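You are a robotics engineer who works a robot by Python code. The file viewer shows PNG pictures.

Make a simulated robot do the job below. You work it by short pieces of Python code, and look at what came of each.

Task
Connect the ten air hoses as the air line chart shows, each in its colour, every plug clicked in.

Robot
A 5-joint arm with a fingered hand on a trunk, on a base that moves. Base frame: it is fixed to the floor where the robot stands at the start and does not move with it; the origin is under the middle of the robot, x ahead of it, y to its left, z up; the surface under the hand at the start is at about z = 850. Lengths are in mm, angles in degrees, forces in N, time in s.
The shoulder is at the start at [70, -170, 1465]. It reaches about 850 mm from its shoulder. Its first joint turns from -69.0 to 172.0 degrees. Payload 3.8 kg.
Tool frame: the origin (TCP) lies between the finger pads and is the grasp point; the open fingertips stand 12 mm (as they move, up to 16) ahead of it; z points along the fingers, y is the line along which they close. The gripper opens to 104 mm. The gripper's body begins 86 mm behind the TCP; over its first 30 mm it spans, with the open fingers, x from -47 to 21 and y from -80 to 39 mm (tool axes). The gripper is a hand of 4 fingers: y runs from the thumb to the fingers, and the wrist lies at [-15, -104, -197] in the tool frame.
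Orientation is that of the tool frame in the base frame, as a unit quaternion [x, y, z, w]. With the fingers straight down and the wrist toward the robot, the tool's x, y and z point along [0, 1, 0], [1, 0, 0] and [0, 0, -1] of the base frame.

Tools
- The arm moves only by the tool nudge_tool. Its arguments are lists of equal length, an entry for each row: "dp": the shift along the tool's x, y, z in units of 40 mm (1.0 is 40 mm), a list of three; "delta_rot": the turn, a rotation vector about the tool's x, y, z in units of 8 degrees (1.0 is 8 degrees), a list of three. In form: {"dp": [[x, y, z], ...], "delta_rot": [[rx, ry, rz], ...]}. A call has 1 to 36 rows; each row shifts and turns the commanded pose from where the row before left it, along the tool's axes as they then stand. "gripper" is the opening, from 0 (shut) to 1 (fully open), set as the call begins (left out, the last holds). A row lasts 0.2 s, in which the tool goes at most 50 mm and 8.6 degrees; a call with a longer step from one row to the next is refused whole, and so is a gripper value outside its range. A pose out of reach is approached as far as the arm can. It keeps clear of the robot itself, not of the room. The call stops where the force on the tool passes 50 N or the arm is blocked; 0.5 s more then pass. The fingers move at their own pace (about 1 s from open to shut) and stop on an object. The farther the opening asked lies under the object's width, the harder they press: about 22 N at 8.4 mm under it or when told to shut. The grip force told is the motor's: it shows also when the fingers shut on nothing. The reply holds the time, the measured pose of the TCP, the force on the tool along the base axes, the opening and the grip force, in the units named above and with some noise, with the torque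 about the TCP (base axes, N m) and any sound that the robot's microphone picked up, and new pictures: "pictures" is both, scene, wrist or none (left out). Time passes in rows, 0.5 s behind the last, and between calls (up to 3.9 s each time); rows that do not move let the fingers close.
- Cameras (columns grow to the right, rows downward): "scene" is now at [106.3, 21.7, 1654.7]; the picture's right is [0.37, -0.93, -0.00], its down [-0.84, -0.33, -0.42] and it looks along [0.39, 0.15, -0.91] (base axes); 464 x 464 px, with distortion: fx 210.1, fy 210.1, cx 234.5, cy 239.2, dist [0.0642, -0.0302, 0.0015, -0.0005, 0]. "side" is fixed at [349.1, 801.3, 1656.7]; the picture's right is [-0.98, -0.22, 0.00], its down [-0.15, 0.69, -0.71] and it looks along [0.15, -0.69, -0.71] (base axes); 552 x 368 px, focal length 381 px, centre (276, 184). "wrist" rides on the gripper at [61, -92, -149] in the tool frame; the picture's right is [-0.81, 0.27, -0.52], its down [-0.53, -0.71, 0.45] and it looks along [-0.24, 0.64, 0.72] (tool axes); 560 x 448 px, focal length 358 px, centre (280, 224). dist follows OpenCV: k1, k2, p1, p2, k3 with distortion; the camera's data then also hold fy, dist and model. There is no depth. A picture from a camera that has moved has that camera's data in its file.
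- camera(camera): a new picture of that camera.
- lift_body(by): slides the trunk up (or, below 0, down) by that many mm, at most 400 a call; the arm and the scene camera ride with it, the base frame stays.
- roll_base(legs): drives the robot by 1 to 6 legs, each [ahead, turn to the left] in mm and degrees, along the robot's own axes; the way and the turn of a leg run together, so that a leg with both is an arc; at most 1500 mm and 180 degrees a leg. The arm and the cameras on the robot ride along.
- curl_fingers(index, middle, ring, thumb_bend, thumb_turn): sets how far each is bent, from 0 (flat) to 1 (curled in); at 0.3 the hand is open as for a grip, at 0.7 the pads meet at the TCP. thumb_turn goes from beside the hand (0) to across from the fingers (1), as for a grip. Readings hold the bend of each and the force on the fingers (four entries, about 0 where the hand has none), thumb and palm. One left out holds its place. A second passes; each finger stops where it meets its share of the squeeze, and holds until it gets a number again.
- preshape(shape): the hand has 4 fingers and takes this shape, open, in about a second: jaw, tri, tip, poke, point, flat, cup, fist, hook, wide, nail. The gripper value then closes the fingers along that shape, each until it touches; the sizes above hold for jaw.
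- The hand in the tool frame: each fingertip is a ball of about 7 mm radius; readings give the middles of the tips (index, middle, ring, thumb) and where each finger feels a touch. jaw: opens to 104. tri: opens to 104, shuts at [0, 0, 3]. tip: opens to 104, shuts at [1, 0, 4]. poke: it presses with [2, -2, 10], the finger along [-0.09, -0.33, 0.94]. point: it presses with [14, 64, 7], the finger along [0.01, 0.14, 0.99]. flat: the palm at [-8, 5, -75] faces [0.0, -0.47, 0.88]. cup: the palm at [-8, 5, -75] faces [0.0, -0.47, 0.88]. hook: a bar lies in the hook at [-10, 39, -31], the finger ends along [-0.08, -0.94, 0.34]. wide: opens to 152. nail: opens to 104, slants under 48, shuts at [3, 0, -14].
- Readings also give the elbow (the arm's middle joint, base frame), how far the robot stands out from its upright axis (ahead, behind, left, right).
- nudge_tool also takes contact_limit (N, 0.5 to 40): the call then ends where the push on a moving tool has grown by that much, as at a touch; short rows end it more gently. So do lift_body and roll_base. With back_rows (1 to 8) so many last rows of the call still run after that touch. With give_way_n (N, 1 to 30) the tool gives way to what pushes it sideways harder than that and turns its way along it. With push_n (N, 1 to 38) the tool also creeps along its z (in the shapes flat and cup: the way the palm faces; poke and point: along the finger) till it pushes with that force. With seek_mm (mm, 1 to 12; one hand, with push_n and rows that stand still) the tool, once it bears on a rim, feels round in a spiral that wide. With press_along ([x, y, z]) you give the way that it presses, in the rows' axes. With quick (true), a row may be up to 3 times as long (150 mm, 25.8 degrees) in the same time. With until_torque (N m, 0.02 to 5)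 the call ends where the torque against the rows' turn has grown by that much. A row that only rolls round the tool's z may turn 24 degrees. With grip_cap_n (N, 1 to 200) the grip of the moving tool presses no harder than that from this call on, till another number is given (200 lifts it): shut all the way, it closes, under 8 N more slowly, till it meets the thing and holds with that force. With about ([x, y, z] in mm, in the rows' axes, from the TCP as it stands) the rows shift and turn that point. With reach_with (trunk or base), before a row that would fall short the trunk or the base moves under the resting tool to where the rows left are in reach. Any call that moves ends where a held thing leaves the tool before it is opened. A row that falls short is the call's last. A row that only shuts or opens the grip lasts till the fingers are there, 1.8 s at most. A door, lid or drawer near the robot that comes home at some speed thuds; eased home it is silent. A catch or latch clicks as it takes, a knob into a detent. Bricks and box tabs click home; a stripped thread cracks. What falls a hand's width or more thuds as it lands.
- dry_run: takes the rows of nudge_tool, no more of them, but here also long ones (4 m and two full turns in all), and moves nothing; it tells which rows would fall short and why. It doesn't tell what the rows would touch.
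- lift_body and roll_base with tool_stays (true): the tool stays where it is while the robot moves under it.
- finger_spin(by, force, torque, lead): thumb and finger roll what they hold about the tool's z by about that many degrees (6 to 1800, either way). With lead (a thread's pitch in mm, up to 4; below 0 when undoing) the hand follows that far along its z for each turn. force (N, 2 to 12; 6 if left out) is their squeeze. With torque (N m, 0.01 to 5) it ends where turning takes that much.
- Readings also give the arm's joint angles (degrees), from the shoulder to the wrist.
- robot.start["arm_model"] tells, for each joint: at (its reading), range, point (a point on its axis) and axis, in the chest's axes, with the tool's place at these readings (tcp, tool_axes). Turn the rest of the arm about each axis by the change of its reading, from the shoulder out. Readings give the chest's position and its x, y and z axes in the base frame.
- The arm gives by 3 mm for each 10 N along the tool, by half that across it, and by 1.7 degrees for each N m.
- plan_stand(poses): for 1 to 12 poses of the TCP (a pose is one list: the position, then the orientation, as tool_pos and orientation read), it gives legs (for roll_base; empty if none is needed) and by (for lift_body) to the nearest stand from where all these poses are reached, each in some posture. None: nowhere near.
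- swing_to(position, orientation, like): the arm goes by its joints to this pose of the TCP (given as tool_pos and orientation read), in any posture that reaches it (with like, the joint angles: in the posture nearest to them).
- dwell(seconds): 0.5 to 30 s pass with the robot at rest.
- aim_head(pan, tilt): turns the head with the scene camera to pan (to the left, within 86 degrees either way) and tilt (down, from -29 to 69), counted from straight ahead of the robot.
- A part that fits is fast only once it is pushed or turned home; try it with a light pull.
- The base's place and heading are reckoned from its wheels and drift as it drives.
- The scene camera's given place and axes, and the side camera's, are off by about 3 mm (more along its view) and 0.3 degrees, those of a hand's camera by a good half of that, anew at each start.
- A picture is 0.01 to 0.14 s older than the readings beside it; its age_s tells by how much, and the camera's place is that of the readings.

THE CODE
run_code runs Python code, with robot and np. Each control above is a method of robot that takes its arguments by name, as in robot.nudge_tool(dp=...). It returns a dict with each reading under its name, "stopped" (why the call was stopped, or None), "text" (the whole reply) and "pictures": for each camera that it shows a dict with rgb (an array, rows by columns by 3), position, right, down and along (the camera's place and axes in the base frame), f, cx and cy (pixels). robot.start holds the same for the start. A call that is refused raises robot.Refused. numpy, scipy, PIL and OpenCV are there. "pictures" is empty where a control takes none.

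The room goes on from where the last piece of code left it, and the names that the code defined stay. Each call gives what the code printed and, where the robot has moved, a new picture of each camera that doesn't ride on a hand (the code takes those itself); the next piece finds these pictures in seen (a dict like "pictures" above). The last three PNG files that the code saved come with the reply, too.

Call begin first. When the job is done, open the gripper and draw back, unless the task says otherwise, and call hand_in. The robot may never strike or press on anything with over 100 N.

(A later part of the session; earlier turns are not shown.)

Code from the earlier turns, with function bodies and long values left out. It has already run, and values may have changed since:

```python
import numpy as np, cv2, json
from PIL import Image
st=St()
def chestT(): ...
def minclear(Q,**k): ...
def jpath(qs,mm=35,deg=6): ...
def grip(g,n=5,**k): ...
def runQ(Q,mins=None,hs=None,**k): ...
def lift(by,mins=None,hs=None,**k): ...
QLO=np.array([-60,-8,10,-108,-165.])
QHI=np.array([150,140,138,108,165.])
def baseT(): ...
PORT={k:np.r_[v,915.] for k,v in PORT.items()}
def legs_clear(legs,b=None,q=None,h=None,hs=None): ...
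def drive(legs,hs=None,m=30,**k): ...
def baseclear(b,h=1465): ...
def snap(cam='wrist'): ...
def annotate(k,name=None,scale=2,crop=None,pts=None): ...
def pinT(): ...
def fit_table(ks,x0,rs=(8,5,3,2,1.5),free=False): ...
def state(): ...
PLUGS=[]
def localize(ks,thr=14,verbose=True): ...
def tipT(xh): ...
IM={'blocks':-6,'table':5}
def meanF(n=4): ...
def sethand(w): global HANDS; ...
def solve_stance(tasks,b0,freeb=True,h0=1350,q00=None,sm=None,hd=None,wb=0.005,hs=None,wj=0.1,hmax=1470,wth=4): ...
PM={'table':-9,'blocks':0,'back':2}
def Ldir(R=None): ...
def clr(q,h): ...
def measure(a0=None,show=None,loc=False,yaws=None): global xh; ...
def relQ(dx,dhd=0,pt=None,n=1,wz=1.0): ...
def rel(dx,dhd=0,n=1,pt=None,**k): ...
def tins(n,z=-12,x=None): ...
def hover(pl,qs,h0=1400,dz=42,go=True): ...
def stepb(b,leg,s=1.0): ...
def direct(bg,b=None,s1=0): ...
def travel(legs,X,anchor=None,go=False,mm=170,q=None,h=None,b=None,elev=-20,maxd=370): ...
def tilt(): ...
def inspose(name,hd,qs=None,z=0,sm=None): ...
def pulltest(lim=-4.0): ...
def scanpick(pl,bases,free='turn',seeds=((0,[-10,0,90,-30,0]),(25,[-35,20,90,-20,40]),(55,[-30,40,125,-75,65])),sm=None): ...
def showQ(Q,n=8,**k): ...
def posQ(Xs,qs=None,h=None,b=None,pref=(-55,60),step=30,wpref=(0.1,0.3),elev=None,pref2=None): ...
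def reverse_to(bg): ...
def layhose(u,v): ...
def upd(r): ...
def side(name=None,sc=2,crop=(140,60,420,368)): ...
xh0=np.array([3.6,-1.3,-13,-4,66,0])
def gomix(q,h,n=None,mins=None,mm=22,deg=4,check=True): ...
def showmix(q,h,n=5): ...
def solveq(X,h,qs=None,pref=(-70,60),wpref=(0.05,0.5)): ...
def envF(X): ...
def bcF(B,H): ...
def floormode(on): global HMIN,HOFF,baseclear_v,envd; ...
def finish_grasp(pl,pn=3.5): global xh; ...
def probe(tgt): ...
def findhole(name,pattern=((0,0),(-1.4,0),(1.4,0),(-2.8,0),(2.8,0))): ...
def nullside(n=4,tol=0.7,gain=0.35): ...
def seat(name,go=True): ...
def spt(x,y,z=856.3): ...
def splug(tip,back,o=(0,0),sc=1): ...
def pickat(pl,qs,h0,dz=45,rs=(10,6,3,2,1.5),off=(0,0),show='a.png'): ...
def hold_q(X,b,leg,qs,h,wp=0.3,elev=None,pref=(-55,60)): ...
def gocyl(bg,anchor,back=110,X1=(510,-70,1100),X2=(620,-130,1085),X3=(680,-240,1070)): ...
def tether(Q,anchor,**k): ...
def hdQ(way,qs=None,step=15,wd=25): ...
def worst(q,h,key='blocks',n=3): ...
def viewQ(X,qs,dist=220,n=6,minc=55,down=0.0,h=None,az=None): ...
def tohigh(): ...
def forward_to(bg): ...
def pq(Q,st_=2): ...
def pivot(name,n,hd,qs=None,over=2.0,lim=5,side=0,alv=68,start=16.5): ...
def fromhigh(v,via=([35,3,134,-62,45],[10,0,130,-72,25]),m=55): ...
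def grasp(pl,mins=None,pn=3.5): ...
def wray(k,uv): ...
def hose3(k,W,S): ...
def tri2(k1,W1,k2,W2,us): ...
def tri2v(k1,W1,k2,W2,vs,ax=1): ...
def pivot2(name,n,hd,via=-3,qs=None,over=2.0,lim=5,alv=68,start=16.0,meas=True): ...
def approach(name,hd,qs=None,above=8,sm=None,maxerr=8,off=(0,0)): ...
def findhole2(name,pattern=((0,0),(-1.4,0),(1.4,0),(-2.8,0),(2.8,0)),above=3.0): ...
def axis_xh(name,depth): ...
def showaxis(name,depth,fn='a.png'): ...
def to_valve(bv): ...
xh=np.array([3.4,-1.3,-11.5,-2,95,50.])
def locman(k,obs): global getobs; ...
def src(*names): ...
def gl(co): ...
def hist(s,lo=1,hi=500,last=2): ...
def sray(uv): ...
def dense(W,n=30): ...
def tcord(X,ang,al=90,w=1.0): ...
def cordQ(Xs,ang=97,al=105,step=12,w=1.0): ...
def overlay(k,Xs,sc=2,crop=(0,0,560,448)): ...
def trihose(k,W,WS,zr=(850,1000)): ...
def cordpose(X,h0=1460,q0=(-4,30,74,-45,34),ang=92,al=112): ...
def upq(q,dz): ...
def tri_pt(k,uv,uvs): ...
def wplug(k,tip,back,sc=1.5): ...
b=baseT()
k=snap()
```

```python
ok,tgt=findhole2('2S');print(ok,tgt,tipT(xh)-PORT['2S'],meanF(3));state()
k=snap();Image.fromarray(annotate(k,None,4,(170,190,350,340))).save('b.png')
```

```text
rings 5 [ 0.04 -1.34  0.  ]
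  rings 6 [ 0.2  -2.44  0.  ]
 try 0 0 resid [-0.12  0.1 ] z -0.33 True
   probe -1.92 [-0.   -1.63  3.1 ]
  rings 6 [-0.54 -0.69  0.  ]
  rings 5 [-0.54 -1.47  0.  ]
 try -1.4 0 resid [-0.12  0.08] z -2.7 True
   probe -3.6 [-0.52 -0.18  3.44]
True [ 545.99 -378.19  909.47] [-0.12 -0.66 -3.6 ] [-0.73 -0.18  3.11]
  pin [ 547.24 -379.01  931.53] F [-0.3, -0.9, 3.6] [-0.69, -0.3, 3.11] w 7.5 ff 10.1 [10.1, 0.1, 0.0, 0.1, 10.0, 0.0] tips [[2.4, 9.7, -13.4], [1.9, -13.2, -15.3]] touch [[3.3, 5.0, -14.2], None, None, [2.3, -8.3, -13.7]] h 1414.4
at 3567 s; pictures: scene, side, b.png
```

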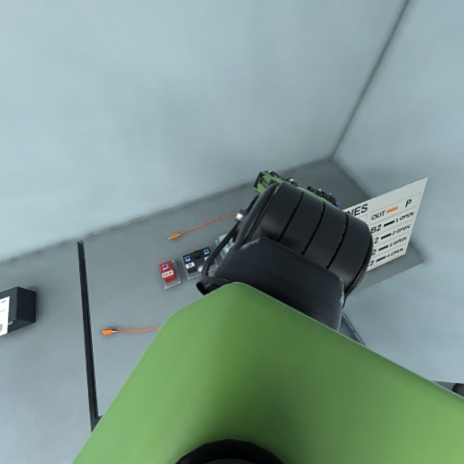

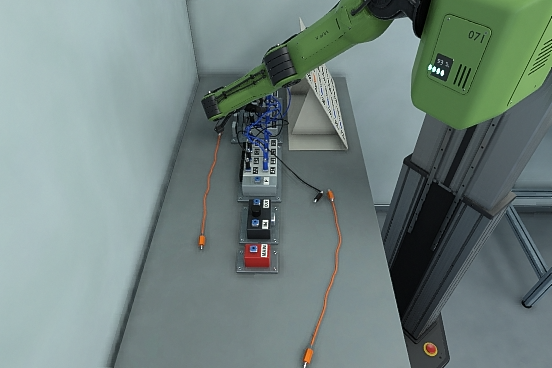

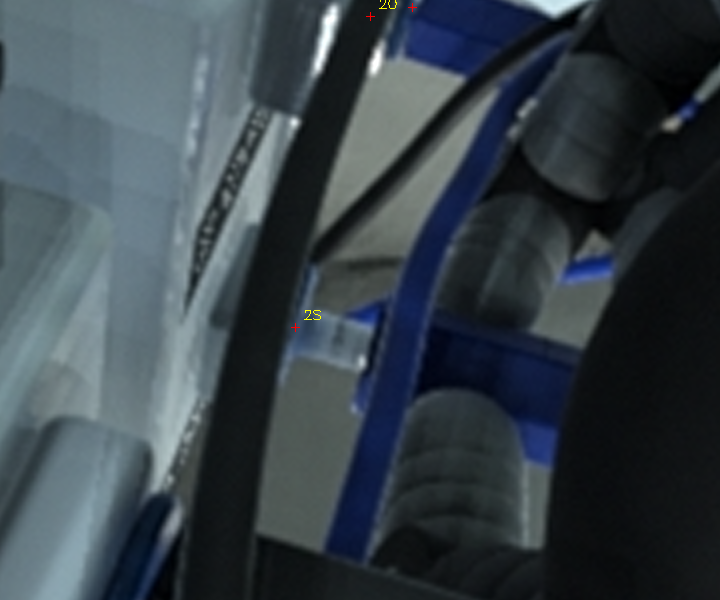

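```python
print(seat('2S'),PLUGS)
```

```text
[-0.4  -0.41 -5.04] [-0.47 -0.    4.67] [12.1, 11.9] 6.8 [2.9, 4.5, -13.4] [2.1, -8.4, -12.8] 
   [ 1.51 -0.72 -5.6 ] [-0.52 -0.63  3.48] [12.1, 11.9] 6.8 [3.1, 5.5, -13.6] [1.8, -7.2, -12.1] 
   [ 0.2  -0.8  -7.29] [-0.95  0.09  4.79] [12.1, 12.1] 6.7 [2.7, 4.9, -13.6] [1.4, -8.1, -12.7] 
   [ 0.39 -0.51 -7.44] [-0.4  -0.16  7.04] [12.4, 11.9] 6.7 [3.4, 5.1, -13.5] [2.0, -7.5, -13.1] 
  null [-0.22  0.15 -0.4 ] [ 549.4  -378.48  925.34]
   [  0.83  -1.15 -10.11] [-0.82  0.62  3.15] [15.9, 17.8] 5.7 [4.1, 5.2, -12.7] [0.8, -7.5, -14.6] 
   [ 1.78  0.19 -9.45] [-0.15 -0.1   6.54] [16.4, 17.6] 5.8 [4.8, 4.9, -12.9] [0.1, -7.1, -14.3] 
   [ 1.5  -0.03 -9.58] [-0.45  0.    6.75] [16.4, 17.5] 5.8 [3.9, 5.1, -13.1] [0.3, -6.5, -13.9] 
   [ 1.8  -0.3  -9.88] [0.4  0.29 8.2 ] [16.4, 17.7] 6.1 [4.2, 5.3, -14.0] [-0.1, -6.7, -13.6] 
   [  0.3   -1.83 -11.8 ] [-1.02  0.74 10.84] [16.2, 18.5] 6.1 [3.0, 5.0, -12.7] [-0.1, -6.9, -14.0] 
   [  1.77  -2.22 -12.77] [-1.07 -0.31 12.66] [16.6, 18.2] 6.1 [3.3, 5.0, -13.0] [-1.4, -6.9, -13.9] 
  null [ 0.64  0.07 10.26] [ 549.05 -379.52  923.52]
   [  1.22  -2.22 -12.52] [ 0.18  0.5  11.14] [16.3, 18.7] 6.5 [2.1, 6.4, -13.1] [-0.4, -6.7, -14.8] 
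   [  1.1   -1.51 -12.99] [ 0.45 -0.99 12.33] [17.1, 18.0] 6.2 [3.7, 5.3, -13.5] [-1.2, -7.1, -14.5] 
   [  1.68  -1.64 -15.18] [-0.64  1.78 12.35] [16.5, 19.6] 6.0 [4.4, 5.0, -13.0] [-0.9, -7.6, -14.9] 
   >> ['heard: snap']
   [  0.39  -2.6  -16.14] [ 0.58 -0.84  9.79] [17.4, 17.9] 6.3 [4.5, 4.8, -13.0] [-0.5, -6.1, -15.9] snap
  pull [ 0.01 -0.29 -4.83] rose 1.5 [16.0, 17.3] 6.1
Traceback (most recent call last):
  File "code103", line 2, in rel
    Q,e=relQ(dx,dhd,pt,n);return quiet(Q,IM,**k)
                                 ~~~~~^^^^^^^^^^
  File "code79", line 4, in quiet
    guard(Q,mins);r=_runQ(Q,**k)
    ~~~~~^^^^^^^^
  File "code115", line 12, in guard
    def guard(Q,mins=None,hs=None): sane();return _guard0(Q,mins,hs)
                                                  ~~~~~~~^^^^^^^^^^^
  File "code14", line 9, in guard
    if v.min()<lim: raise Exception(f'guard {k} {v.min():.1f} start {v[0]:.1f}')
                    ^^^^^^^^^^^^^^^^^^^^^^^^^^^^^^^^^^^^^^^^^^^^^^^^^^^^^^^^^^^^
Exception: guard blocks -12.2 start 1.2
at 3603 s; pictures: scene, side, a.png
```

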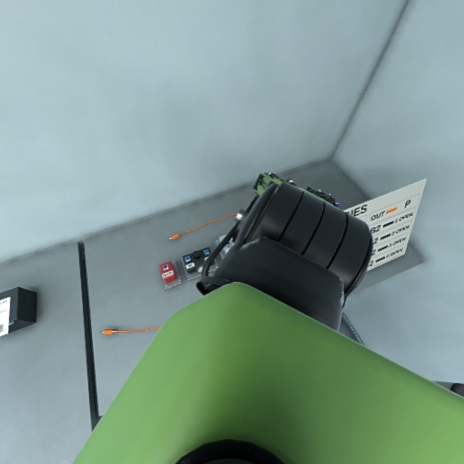

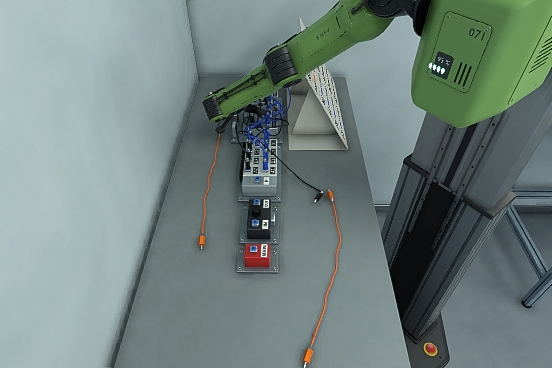

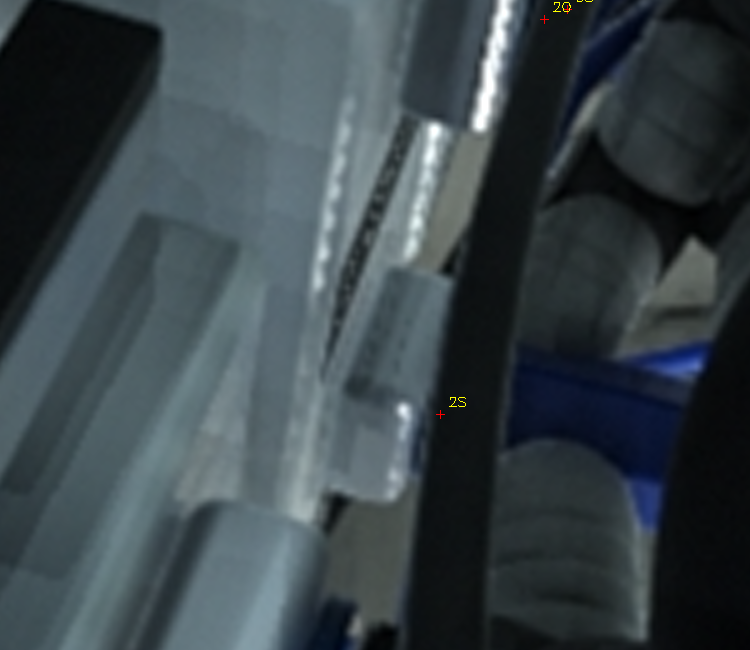

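```python
state();print(worst(st.q,st.cp[2]));L=Ldir();print(L)
for up_,bk in [(10,10),(15,15),(20,20),(25,28),(30,28)]:
    Q,e=relQ(L*bk,0,None,4);cp_,cR_=chestT();print(up_,bk,minclear(Q,cp=cp_+[0,0,up_],cR=cR_),worst(Q[-1],st.cp[2]+up_,n=1))
```

```text
pin [ 545.93 -378.71  927.45] F [-0.1, -0.1, -0.5] None w 26.7 ff 0.1 [0.1, 0.0, 0.0, 0.0, 0.0, 0.0] tips [[1.9, 21.5, -14.1], [2.5, -20.9, -14.5]] touch None h 1417.4
[(19, 1.2, [598.0, -336.0, 950.0], 18.0), (6, 3.8, [573.0, -322.0, 940.0], 14.0), (24, 8.0, [632.0, -321.0, 978.0], 36.0)]
[0.99 0.11 0.  ]
10 10 {'table': 58, 'chart': 51, 'back': 100, 'right': 306, 'blocks': -1} [(6, -1.3, [582.0, -321.0, 951.0], 14.0)]
15 15 {'table': 63, 'chart': 54, 'back': 97, 'right': 306, 'blocks': -2} [(6, -1.8, [586.0, -320.0, 957.0], 14.0)]
20 20 {'table': 68, 'chart': 58, 'back': 94, 'right': 306, 'blocks': 1} [(6, 1.5, [591.0, -320.0, 962.0], 14.0)]
25 28 {'table': 73, 'chart': 61, 'back': 89, 'right': 306, 'blocks': 6} [(6, 7.0, [598.0, -319.0, 968.0], 14.0)]
30 28 {'table': 78, 'chart': 65, 'back': 89, 'right': 306, 'blocks': 11} [(6, 12.0, [598.0, -319.0, 973.0], 14.0)]
at 3603 s; pictures: none, as the robot has not moved
```

```python
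lift(28,mins=IM,contact_limit=4);print(st.r['stopped'],meanF(3));rel(L*28+[0,0,3],n=6,contact_limit=4);print(st.r['stopped'],meanF(3))
PLUGS.append('2S');st.used.add('2S');lift(1486-st.cp[2],mins=IM,contact_limit=4);print(meanF(3));k=snap();localize([k]);annotate(k,'b.png',2);side('a.png',7,(205,70,325,180));state()
```

```text
None [-0.19  0.09  0.03]
None [0.15 0.05 0.2 ]
[-0.15  0.   -0.33]
localize: too few 1
  pin [ 574.47 -376.23 1000.2 ] F [-1.0, -0.6, 0.2] [-0.14, -0.07, -0.24] w 27.1 ff 0.0 [0.0, 0.1, 0.0, 0.1, 0.0, 0.0] tips [[1.9, 21.5, -14.1], [2.6, -21.8, -15.0]] touch None h 1485.2
at 3613 s; pictures: scene, side, b.png, a.png
```

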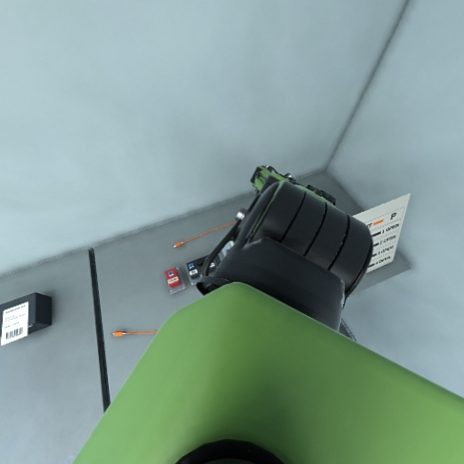

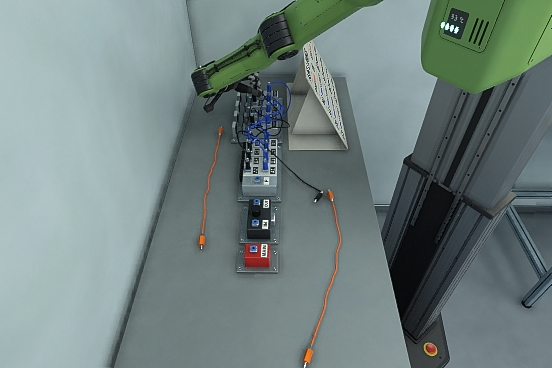

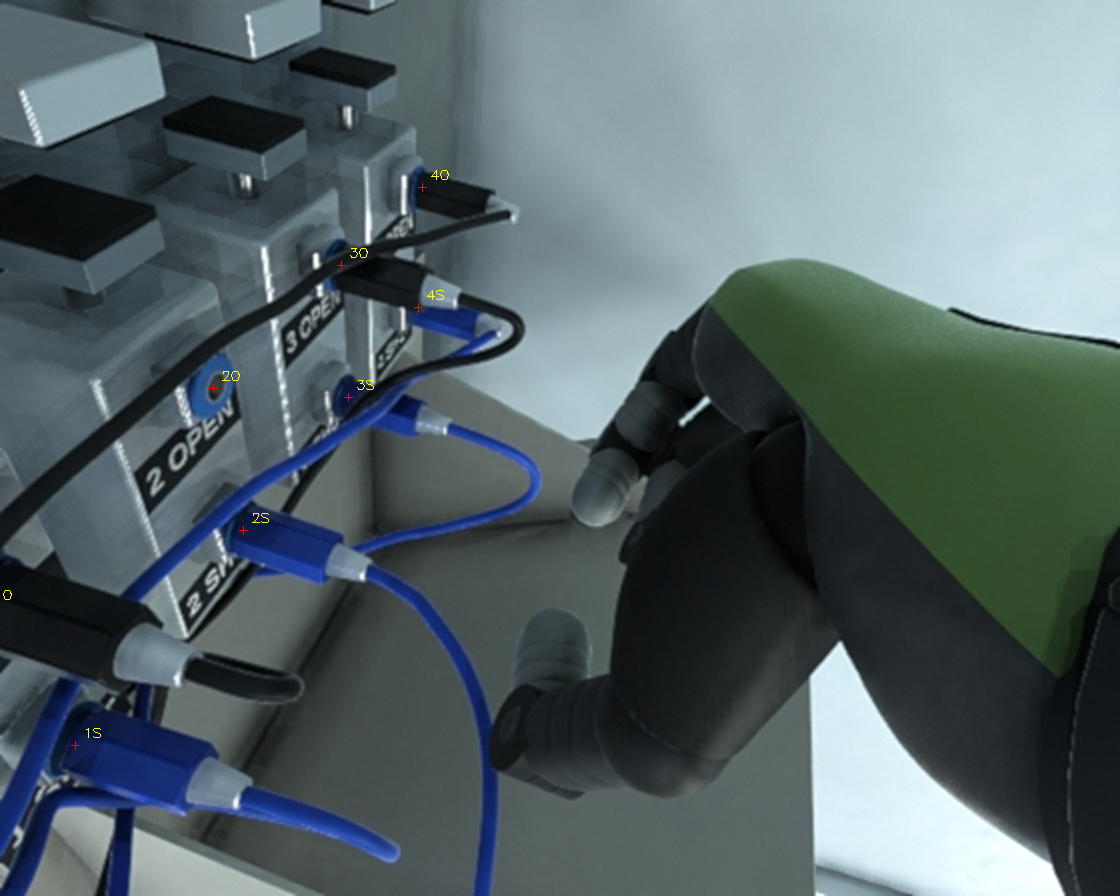

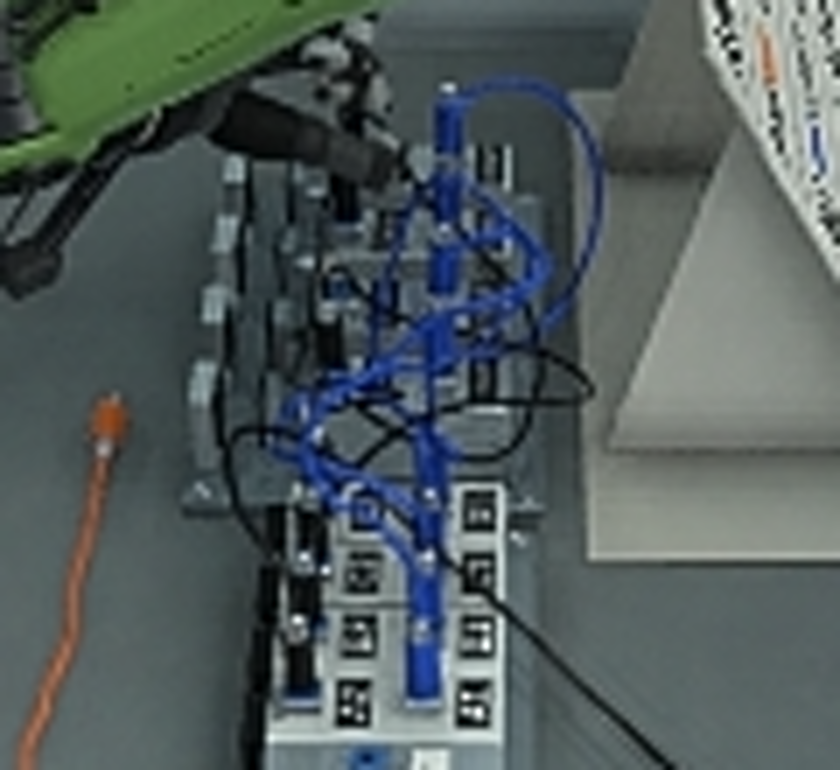

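```python
P_=jpath([st.q,[-8,52,58,-106,56],[-25,59,87,-105,56],[-42,74,120,-76,58]],25,5);print(minclear(P_));runQ(P_,contact_limit=5);print(meanF(3),pinT())
side('a.png',6,(260,130,380,240))
plk=splug((376,369),(407,328),(220,110),4);print(plk)
scanpick(plk,[(-176,222),(-176,150),(-100,100),(127,59)],seeds=((46,[-20,40,90,-60,60]),(25,[-10,30,100,-75,45])))
```

```text
{'table': 134, 'chart': 86, 'back': 83, 'right': 297, 'blocks': 51}
[-0.2   0.1  -0.07] [ 691.48 -152.41 1094.99]
[394.61 -31.3   58.62]
[-176.  222.   22.] 0.0 [ -5.  32.  87. -62.  62.] 1390 0.0 -31 [-1, 152, 407, 608, 55] 137.0
[-176.  222.   32.] 0.0 [-13.  37.  77. -50.  76.] 1445 0.0 -31 [-2, 152, 407, 609, 55] 137.0
[-176.  150.   29.] 0.0 [ -8.  35. 101. -77.  70.] 1340 0.0 -31 [-1, 152, 407, 542, 55] 153.0
[-176.  150.   40.] 0.0 [-20.  40.  88. -61.  88.] 1421 0.0 -31 [-1, 152, 407, 545, 55] 153.0
[-100.  100.   44.] 0.0 [-35.  46. 117. -81. 103.] 1348 0.0 -31 [-1, 152, 407, 458, 55] 151.0
[-100.  100.   35.] 0.0 [-23.  41. 124. -92.  87.] 1293 0.0 -31 [-2, 147, 407, 461, 55] 151.0
at 3629 s; pictures: scene, side, a.png
```

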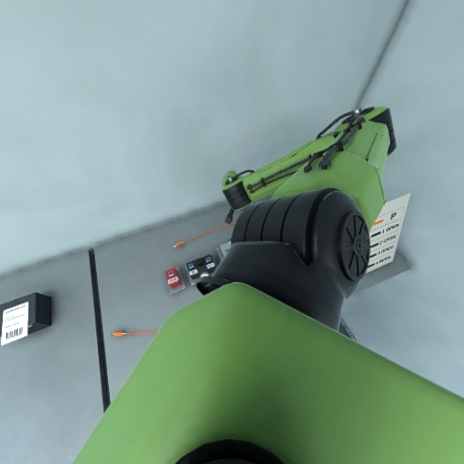

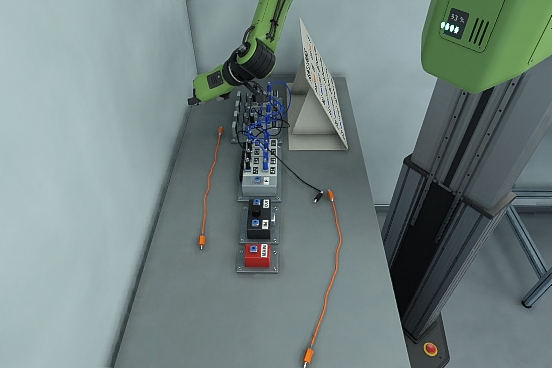

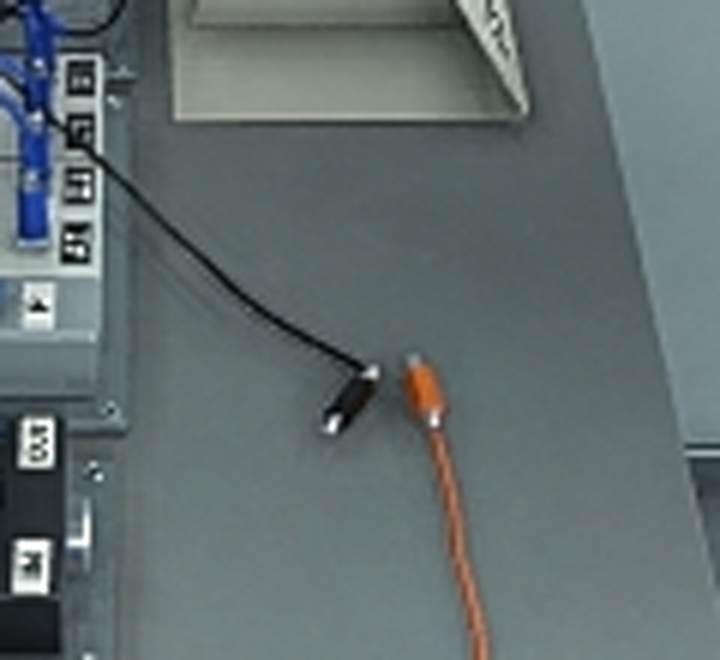

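```python
b=baseT()
for d_ in (200,260,320,380,440):
    bb=stepb(b,[-d_,0]);print(d_,bb.round(),baseclear(bb,1300).round())
    scanpick(plk,[bb[:2]],seeds=((39,[-20,40,110,-80,80]),(20,[-10,30,120,-85,65]),(55,[-35,50,110,-80,110])))
```

```text
200 [-29. -67.  39.] [220. 333. 232. 287. 220.]
[-29. -67.  80.] 0.2 [-50.  39. 123. -95. 137.] 1363 0.1 -31 [-2, 56, 407, 440, 55] 161.0
[-29. -67.  80.] 0.2 [-50.  39. 123. -95. 137.] 1363 0.1 -31 [-2, 56, 407, 440, 55] 161.0
260 [ -75. -105.   39.] [171. 295. 278. 300. 220.]
[ -75. -105.   76.] 0.0 [-36.  37. 110. -92. 125.] 1392 0.0 -31 [-2, 88, 407, 430, 55] 171.0
[ -75. -105.   76.] 0.0 [-36.  37. 110. -92. 125.] 1392 0.0 -31 [-2, 88, 407, 430, 55] 171.0
320 [-122. -143.   39.] [124. 257. 325. 322. 220.]
[-122. -143.   73.] 0.0 [-23.  36. 102. -92. 115.] 1392 0.0 -31 [-2, 104, 407, 426, 55] 124.0
[-122. -143.   73.] 0.0 [-23.  36. 102. -92. 115.] 1392 0.0 -31 [-2, 104, 407, 426, 55] 124.0
380 [-168. -180.   39.] [ 80. 220. 371. 351. 220.]
[-168. -180.   71.] 0.0 [-11.  36.  93. -92. 107.] 1380 0.0 -31 [-2, 118, 407, 430, 55] 80.0
[-168. -180.   71.] 0.0 [-11.  36.  93. -92. 106.] 1380 0.0 -31 [-2, 118, 407, 430, 55] 80.0
440 [-215. -218.   39.] [ 32. 182. 418. 386. 220.]
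[-215. -218.   70.] 5.9 [  0.  36.  85. -92.  99.] 1357 0.0 -31 [-2, 129, 407, 438, 55] 32.0
[-215. -218.   70.] 5.9 [  0.  36.  85. -92.  99.] 1357 0.0 -31 [-2, 129, 407, 438, 55] 32.0
at 3629 s; pictures: none, as the robot has not moved
```

```python
travel([[-130.,0]],[590,-50,1120],go=True);tohigh()
bg=[-112,112,38];lg=direct(bg);print(lg,legs_clear(lg));lg2=reverse_to(bg);print(lg2,legs_clear(lg2))
```

```text
base [ 30.13 -23.05  39.01] {'pin': [545.9, -87.2, 1115.8], 'elev': -52, 'azim': 139, 'hd': 22} [0.0, 0.1] 26.5
[[0.0, -82.56831621934623], [-196.1114685673824, 0.0], [0.0, 81.56149628270214]] {'table': 396.3778121152068, 'chart': 126.64430276074589, 'back': 172.1478600120314, 'right': 134.48237441199785, 'blocks': 314.70923669158526, 'base': 147.65368123578122}
[[0.0, -82.56831621934626], [-196.1114685673824, 0.0], [0.0, 81.56149628270214]] {'table': 396.3778121152068, 'chart': 126.64430276074589, 'back': 172.1478600120313, 'right': 134.48237441199763, 'blocks': 314.70923669158526, 'base': 147.6536812357811}
at 3638 s; pictures: scene, side
```

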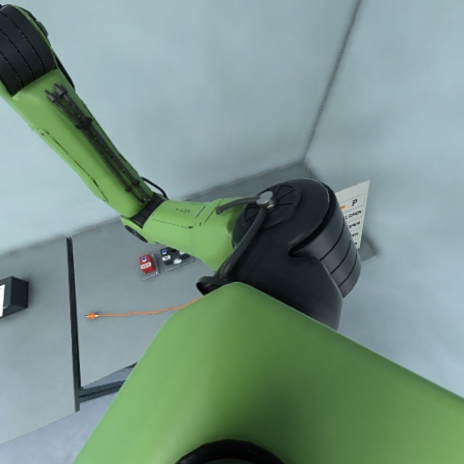

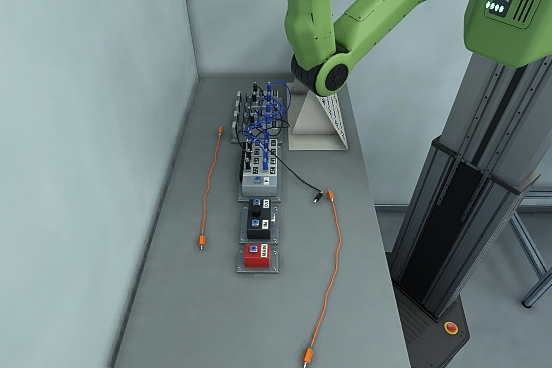

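```python
drive(lg);grip(0.215,3);sethand(22)
v=viewQ([560,20,900],[-25,45,110,-75,50],dist=280,minc=85);fromhigh(v);meanF(3);k=snap();localize([k]);annotate(k,'a.png',1.5);print(baseT())
q,h=hover(plk,[-23,41,115,-85,87],1330,go=False);showmix(q,h+50)
```

```text
t 3646.4 stop None | T [ 465.21  366.91 1680.8 ] q [ 51.8   4.7 121.7 -54.4  59.6] h 1487.1 F [0.3, 0.2, 0.2] w 26.5 ff 0.1 
   base [-111.05  113.64   38.21]
view [-13.  44. 100. -68.  53.] cam [ 403.   63. 1128.] pin [ 503.  -31. 1022.] 0.1 [163, 181, 295, 501, 89]
{'table': 163, 'chart': 181, 'back': 295, 'right': 501, 'blocks': 89}
localize n 3 shift [-1.04  3.98  0.09 -0.02] rms 0.08 dz -0.22
[-112.23  116.53   38.3 ]
final [-27.95  42.87 115.1  -81.12  92.55] 1340 {'al': 90.0, 'tilt': 0.0, 'yaw': 0.1} {'table': -1, 'chart': 152, 'back': 408, 'right': 473, 'blocks': 56} err 0.0
[-14.  45. 101. -68.  54.] 1487 [ 501.  -30. 1024.] -19 [164, 182, 297, 501, 91]
[-17.  44. 104. -71.  62.] 1467 [479. -29. 998.] -21 [138, 178, 319, 495, 80]
[-20.  44. 106. -73.  69.] 1448 [456. -30. 973.] -23 [114, 171, 342, 489, 75]
[-22.  44. 109. -76.  77.] 1428 [433. -31. 950.] -26 [91, 165, 365, 482, 69]
[-25.  43. 112. -78.  85.] 1409 [411. -32. 928.] -28 [69, 155, 389, 476, 69]
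[-28.  43. 115. -81.  93.] 1390 [389. -35. 907.] -31 [48, 146, 413, 470, 81]
at 3655 s; pictures: scene, side, a.png
```

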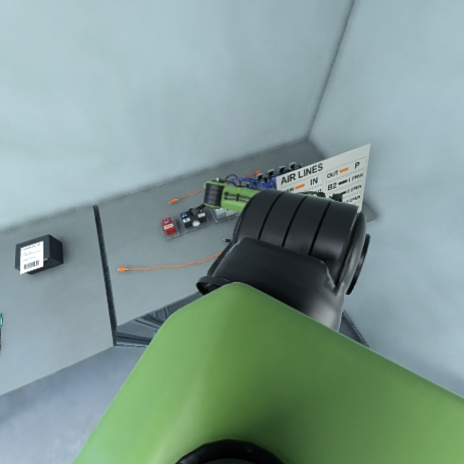

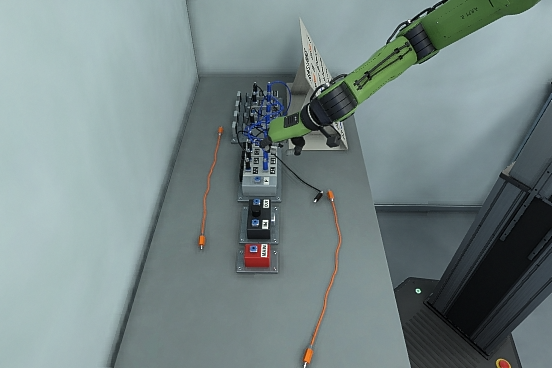

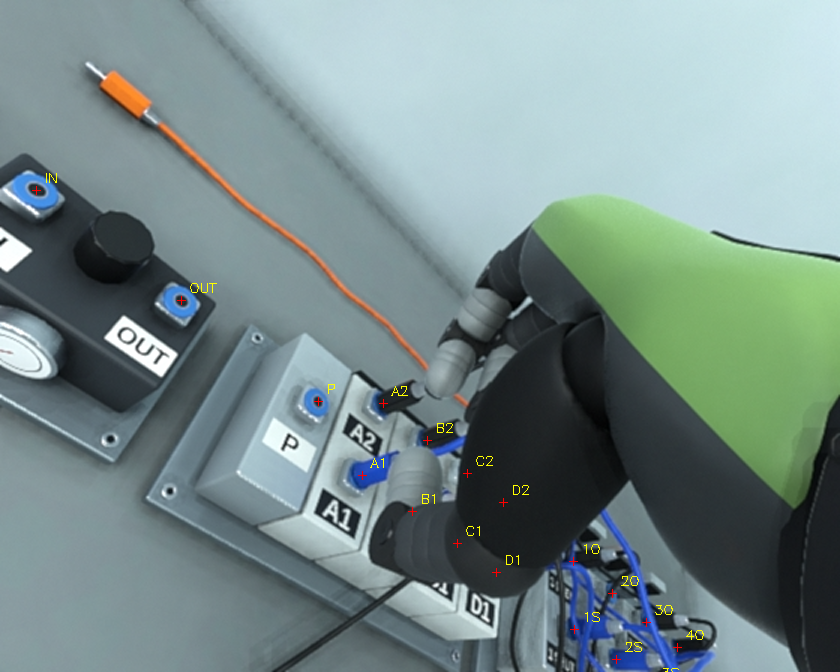

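```python
gomix(q,h+48,mins={'table':25,'blocks':30,'chart':30});meanF(3)
k=snap();x,info,im=fit_table([k],plk,rs=(10,6,3,2,1.5));print(x,info['inl']);Image.fromarray(im).save('a.png');annotate(k,'b.png',1.5)
```

```text
[393.75 -30.24  57.34 856.26  -0.01   0.92] 0.83
at 3662 s; pictures: scene, side, a.png, b.png
```

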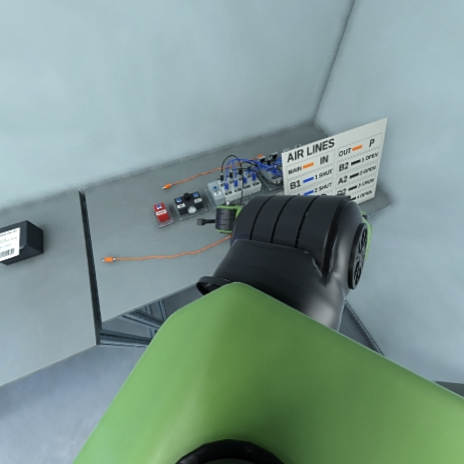

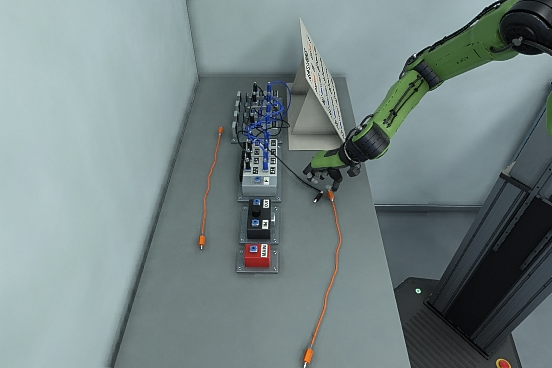

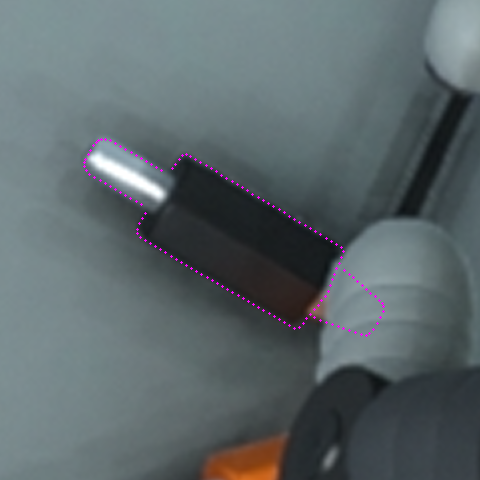

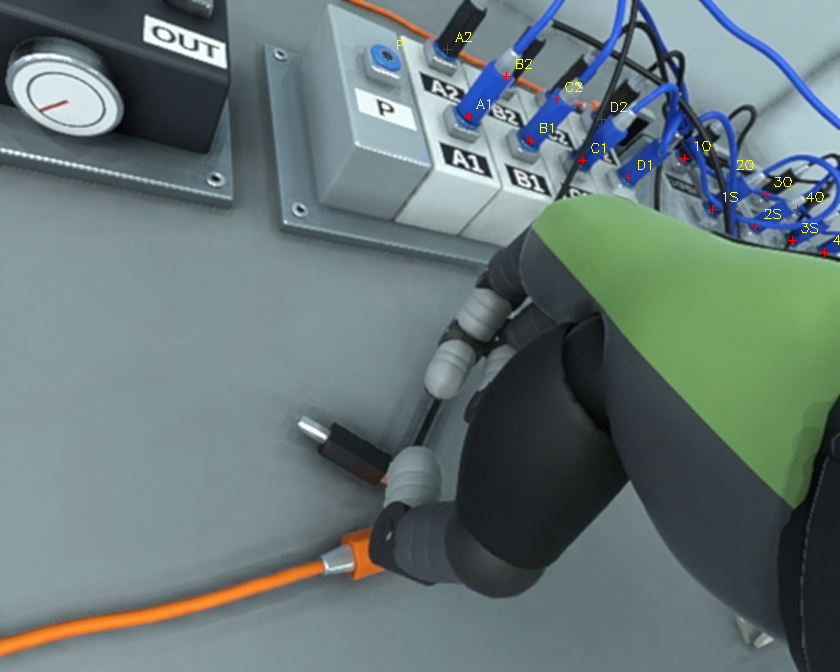

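```python
im=grasp(x[:3]);Image.fromarray(im).save('a.png');print(st.r['touch'])
```

```text
err [ 0.8  -0.09 -0.08] {'al': 89.9, 'tilt': 0.0, 'yaw': 0.1}
  pin [393.02 -29.67 856.89] F [-0.1, 0.3, 1.8] None w 22.3 ff 0.0 [2.0, 0.0, 0.1, 0.0, 0.3, 0.1] tips [[2.0, 18.4, -14.1], [2.2, -20.2, -14.9]] touch [[5.8, 14.6, -6.8], None, None, [-6.1, -42.9, -12.9]] h 1348.3
  pin [392.57 -30.72 855.93] F [0.2, 0.0, 2.5] [-0.13, -0.14, 3.43] w 10.6 ff 4.8 [6.3, 0.0, 0.0, 0.1, 5.5, 0.0] tips [[2.8, 11.4, -14.7], [3.0, -12.8, -14.8]] touch [[4.0, 7.7, -13.8], None, None, [3.4, -8.7, -13.8]] h 1348.3
  pin [393.92 -30.76 869.29] F [-0.3, 0.2, -0.8] [-0.05, -0.29, -0.32] w 8.4 ff 9.9 [8.5, 0.1, 0.0, 0.1, 8.3, 0.1] tips [[2.9, 10.2, -14.6], [1.7, -12.9, -15.1]] touch [[2.4, 6.4, -14.6], None, None, [1.6, -8.5, -13.4]] h 1360.9
[  1.59  -0.67 -11.02  -3.34  92.53  -5.71] 0.9
[[3.3, 6.5, -15.4], None, None, [2.1, -8.0, -14.2]]
at 3673 s; pictures: scene, side, a.png
```

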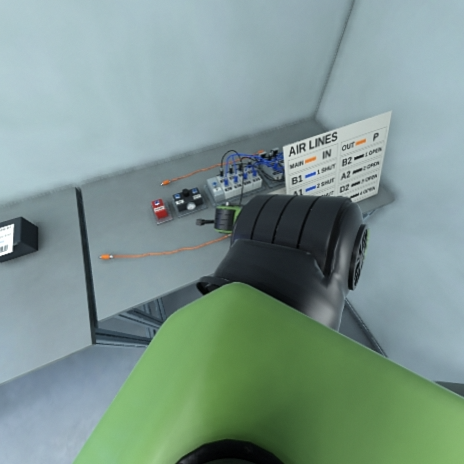

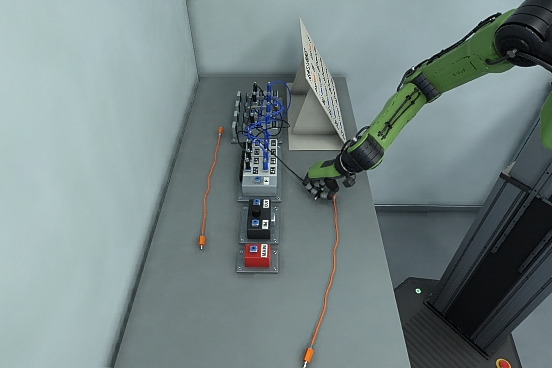

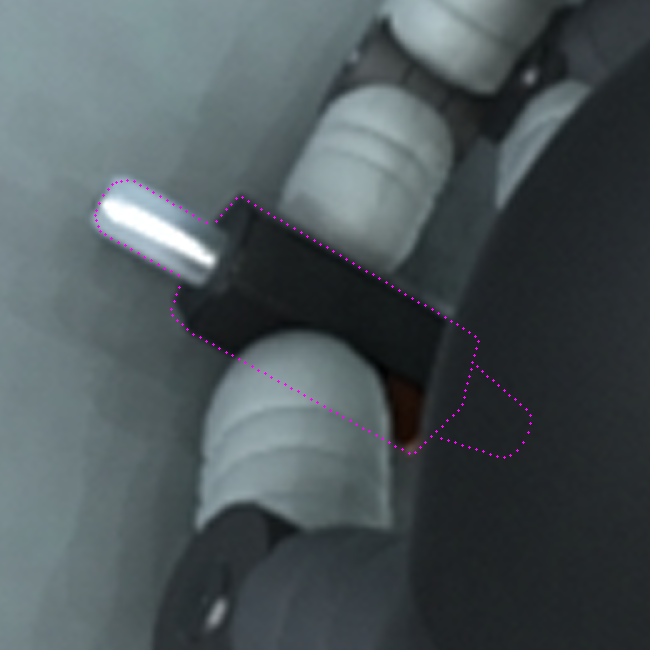

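```python
lift(1486-st.cp[2],mins=PM);sethand(10)
q_,P_,c=hold_q(np.array([470,-50,1100.]),baseT(),[0,0],np.array([-35,60,110,-80,60.]),1486);showmix(q_,1486,4)
runQ(jpath([st.q,q_],15,4),contact_limit=2.5);print(st.r['stopped'],meanF(3));k=snap();localize([k]);annotate(k,'b.png',2);side('a.png',7,(215,80,335,200));state()
```

```text
[-26.  41. 113. -80.  91.] 1484 [395. -30. 992.] -31 [134, 146, 409, 479, 123]
[-30.  51. 115. -75.  83.] 1484 [ 419.  -54. 1022.] -25 [163, 136, 382, 450, 122]
[-34.  60. 116. -71.  76.] 1485 [ 440.  -65. 1052.] -19 [192, 141, 362, 432, 131]
[-39.  70. 118. -66.  68.] 1485 [ 456.  -64. 1078.] -12 [219, 153, 350, 426, 146]
[-43.  80. 120. -62.  60.] 1486 [ 466.  -52. 1099.] -4 [241, 160, 348, 433, 163]
None [ 0.18 -0.04 -0.36]
localize n 3 shift [-0.27  0.43 -0.16  0.22] rms 0.08 dz 0.0
  pin [ 465.18  -53.02 1098.63] F [1.0, 0.1, -0.8] [-0.25, -0.46, -0.51] w 8.0 ff 9.7 [8.1, 0.1, 0.1, 0.0, 8.1, 0.0] tips [[2.9, 10.2, -14.6], [3.0, -13.1, -15.6]] touch [[2.9, 5.7, -14.8], None, None, [3.7, -7.9, -14.0]] h 1488.1
at 3683 s; pictures: scene, side, b.png, a.png
```

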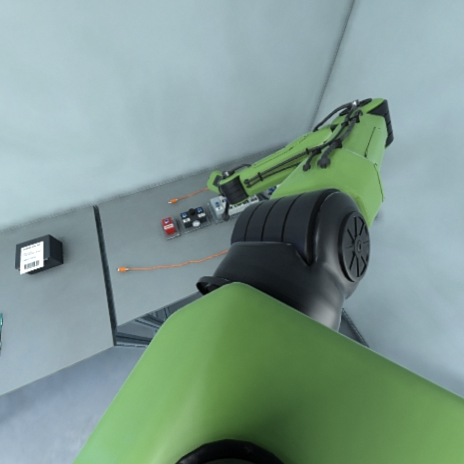

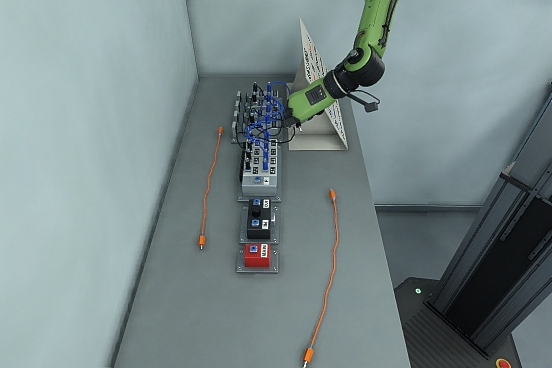

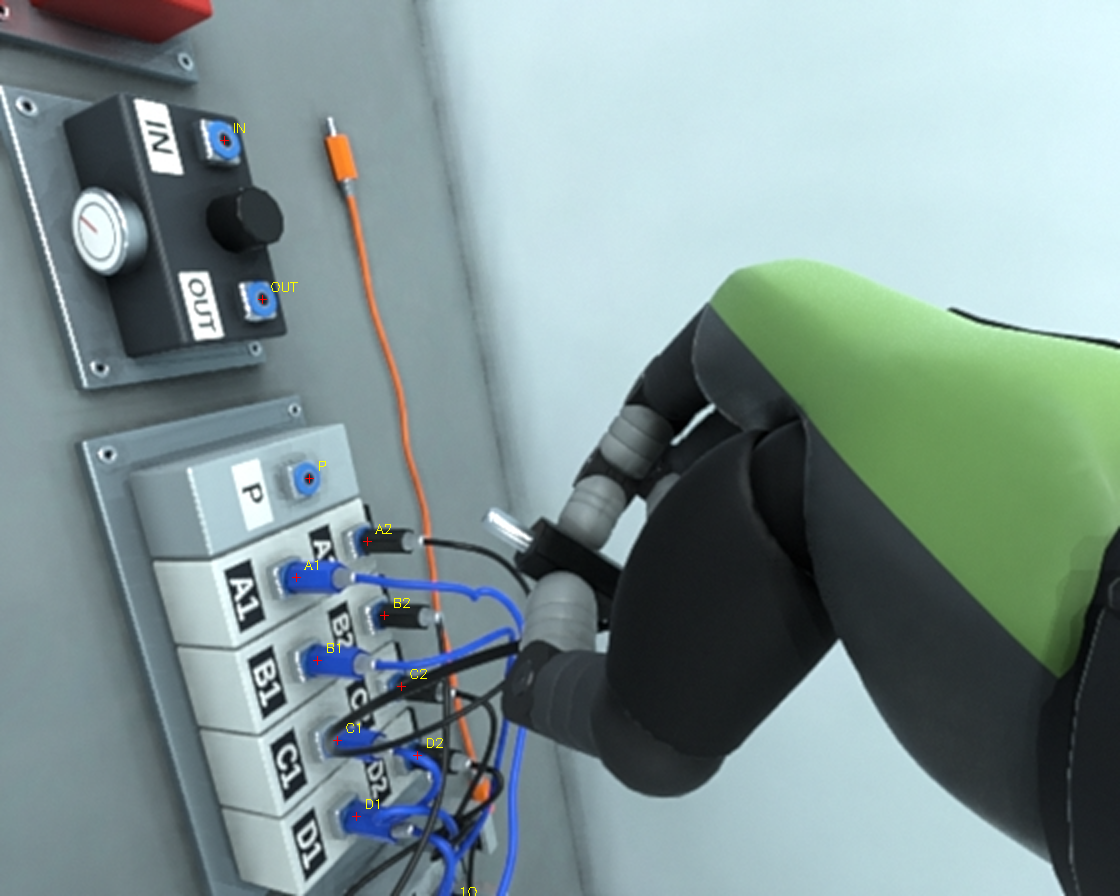

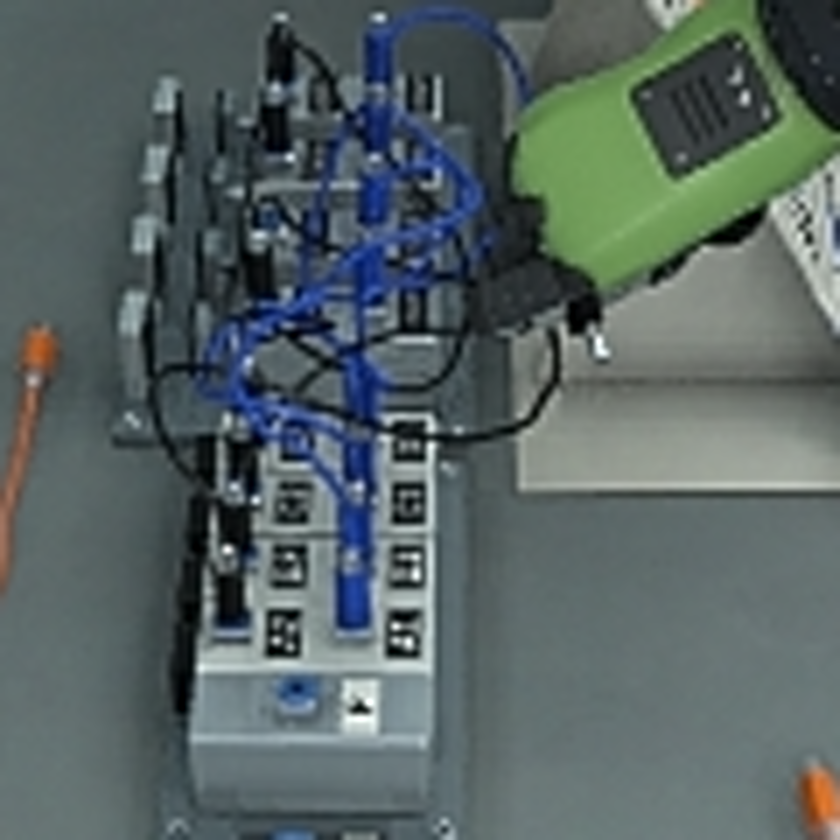

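```python
for b0 in [(128,62,39),(128,62,42),(128,62,45),(120,40,44),(110,62,42),(100,62,42)]:
  print(b0,baseclear(np.array(b0,float),1400).round())
  for yw in (0,-6):
    x_=xh0.copy();x_[3]=yw;r_=solve_stance([tins('2O',x=x_)],b0,False,1400,[[10,46,20,-103,60]],hd=[-133],hmax=1455,sm={'blocks':5,'chart':42});o=r_[1][0];print('  ',yw,o['q'].round(),round(o['h']),round(o['err'],1),round(o['hd']),list(o['cl'].values()))
print(xh0)
```

```text
(128, 62, 39) [ 44. 462.  75. 320. 320.]
   0 [  12.   49.   26. -105.   54.] 1379 0.0 -132 [57, 45, 63, 311, 6]
   -6 [  11.   50.   26. -108.   59.] 1369 9.6 -135 [52, 41, 62, 308, 6]
(128, 62, 42) [ 44. 462.  69. 323. 320.]
   0 [ 13.  49.  16. -98.  54.] 1391 0.0 -131 [57, 77, 66, 312, 6]
   -6 [  10.   50.   23. -105.   59.] 1374 0.0 -132 [46, 58, 62, 312, 5]
(128, 62, 45) [ 44. 462.  63. 327. 320.]
   0 [ 13.  49.  10. -91.  54.] 1404 1.1 -128 [57, 101, 73, 313, 4]
   -6 [ 12.  50.  13. -98.  59.] 1382 0.0 -131 [46, 88, 65, 312, 5]
(120, 40, 44) [ 68. 440.  73. 314. 320.]
   0 [ 15.  48.  14. -97.  55.] 1396 0.0 -131 [57, 78, 66, 312, 6]
   -6 [  11.   49.   20. -104.   60.] 1380 0.0 -132 [46, 59, 63, 312, 5]
(110, 62, 42) [ 52. 462.  87. 333. 320.]
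   0 [  14.   51.   19. -101.   52.] 1366 0.0 -132 [57, 59, 65, 311, 6]
   -6 [  11.   52.   25. -108.   56.] 1346 0.4 -132 [47, 42, 61, 311, 5]
(100, 62, 42) [ 56. 462.  97. 339. 320.]
   0 [  14.   53.   21. -103.   51.] 1350 0.0 -132 [57, 49, 65, 311, 6]
   -6 [  13.   53.   24. -108.   55.] 1337 6.3 -133 [50, 40, 63, 310, 6]
[  3.6  -1.3 -13.   -4.   66.    0. ]
at 3683 s; pictures: none, as the robot has not moved
```

```python
bg=[124,58,43];lg=direct(bg);print(lg)
q1,b1=travel(lg[:1],(530,-110,1160),'A2')
q1,b1=travel(lg[1:2],(600,-140,1150),'A2',q=q1,b=b1)
q1,b1=travel(lg[2:],(670,-180,1130),'A2',q=q1,b=b1)
```

```text
[[0.0, -52.58627804976658], [243.9675523643562, 0.0], [0.0, 57.44810351160544]]
[  0. -13.] [-29.  78. 114. -60.  60.] [ 553.  -32. 1161.] [ 501. -179. 1161.] clr 60 tether 252 base 148
[  0. -13.] [ -3.  44. 109. -53.  60.] [ 552.  -35. 1160.] [ 499. -182. 1160.] clr 65 tether 253 base 148
[  0. -13.] [ 15.  18. 103. -62.  56.] [ 555.  -31. 1165.] [ 503. -179. 1165.] clr 60 tether 254 base 148
[  0. -13.] [ 24.  -1.  92. -60.  50.] [ 560.  -28. 1168.] [ 509. -177. 1168.] clr 59 tether 254 base 148
[122.   0.] [ 27.  -6.  83. -57.  60.] [ 541. -126. 1150.] [ 659. -156. 1150.] clr 68 tether 224 base 85
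[122.   0.] [  8.  -8. 112. -69.  59.] [ 541. -134. 1149.] [ 659. -164. 1149.] clr 63 tether 225 base 50
[ 0. 14.] [  5.   4. 111. -60.  60.] [ 636. -246. 1130.] [ 695. -110. 1130.] clr 60 tether 245 base 50
[ 0. 14.] [ -6.  29. 118. -58.  60.] [ 636. -246. 1130.] [ 695. -110. 1130.] clr 60 tether 245 base 50
[ 0. 14.] [-27.  63. 123. -59.  60.] [ 636. -246. 1130.] [ 696. -110. 1130.] clr 110 tether 244 base 50
[ 0. 14.] [-46.  82. 126. -83.  59.] [ 638. -246. 1128.] [ 697. -109. 1128.] clr 115 tether 243 base 50
at 3683 s; pictures: none, as the robot has not moved
```

```python
travel(lg[:1],(530,-110,1160),'A2',go=True)
lg=direct(bg);print(lg);L_=[l for l in lg if abs(l[0])>1][0]
if abs(lg[0][0])<1 and abs(lg[0][1])>1.5: travel(lg[:1],(530,-130,1160),'A2',go=True)
travel([L_],(600,-140,1150),'A2',go=True)
travel([[0,bg[2]-baseT()[2]]],(670,-180,1130),'A2',go=True)
k,im=measure();state();side('a.png',6,(185,60,325,200));print(baseT(),st.q)
Q=hdQ([(695,-200,1100,-50),(675,-285,1075,-80)]);pq(Q,3)
P_=jpath([Q[-1],[-10,53,58,-106,56],[2,50,36,-103,56]],30,6);pq(P_,2)
```

```text
base [-112.77  116.93  -14.16] {'pin': [504.8, -174.3, 1168.5], 'elev': 12, 'azim': 40, 'hd': -13} [8.0, 8.0] 7.7
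[[243.99773125416732, 0.0], [0.0, 56.976141921540886]]
  base [125.04  56.95 -14.36] {'pin': [663.8, -164.0, 1150.9], 'elev': 22, 'azim': 31, 'hd': -7} [8.6, 8.7] 7.9
  base [122.85  53.56  43.04] {'pin': [693.8, -109.5, 1128.9], 'elev': -76, 'azim': 132, 'hd': -18} [8.3, 8.2] 7.9
  xh [  1.85  -1.   -11.31  -2.69  98.96  -3.48] inl 0.84 119 [-0.01  0.08] tip [ 26.52  -2.17 -15.2 ]
  pin [ 693.2  -110.16 1128.94] F [0.3, -0.1, -0.3] [0.12, -0.06, -0.03] w 7.9 ff 10.0 [8.3, 0.0, 0.0, 0.0, 8.3, 0.0] tips [[3.9, 10.3, -13.8], [2.2, -13.0, -16.6]] touch [[3.5, 6.1, -13.6], None, None, [2.5, -8.1, -14.0]] h 1487.5
[122.85  53.56  43.04] [-45.9  81.8 126.2 -82.7  58.8]
[-46.  82. 126. -83.  59.] [ 693. -110. 1129.] -18 [270, 197, 119, 406, 189]
[-40.  73. 122. -88.  57.] [ 694. -140. 1119.] -29 [261, 173, 112, 396, 179]
[-36.  68. 117. -93.  57.] [ 694. -170. 1110.] -39 [252, 154, 107, 396, 169]
[-32.  64. 111. -98.  57.] [ 695. -200. 1100.] -49 [242, 141, 104, 402, 160]
[ -29.   61.  105. -102.   57.] [ 688. -232. 1091.] -60 [232, 126, 108, 408, 148]
[ -25.   58.   96. -106.   56.] [ 680. -264. 1081.] -71 [223, 112, 107, 418, 140]
[ -22.   56.   90. -107.   56.] [ 675. -285. 1075.] -79 [217, 104, 108, 426, 137]
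[ -22.   56.   90. -107.   56.] [ 675. -285. 1075.] -79 [217, 104, 108, 426, 137]
[ -17.   55.   77. -107.   56.] [ 674. -324. 1068.] -89 [205, 100, 104, 392, 124]
[ -12.   54.   64. -106.   56.] [ 661. -359. 1061.] -99 [189, 99, 96, 350, 114]
[  -6.   52.   51. -105.   56.] [ 643. -380. 1050.] -109 [175, 100, 81, 322, 104]
[   2.   50.   36. -103.   56.] [ 621. -384. 1033.] -119 [160, 107, 72, 312, 86]
[   2.   50.   36. -103.   56.] [ 621. -384. 1033.] -119 [160, 107, 72, 312, 86]
at 3718 s; pictures: scene, side, a.png
```

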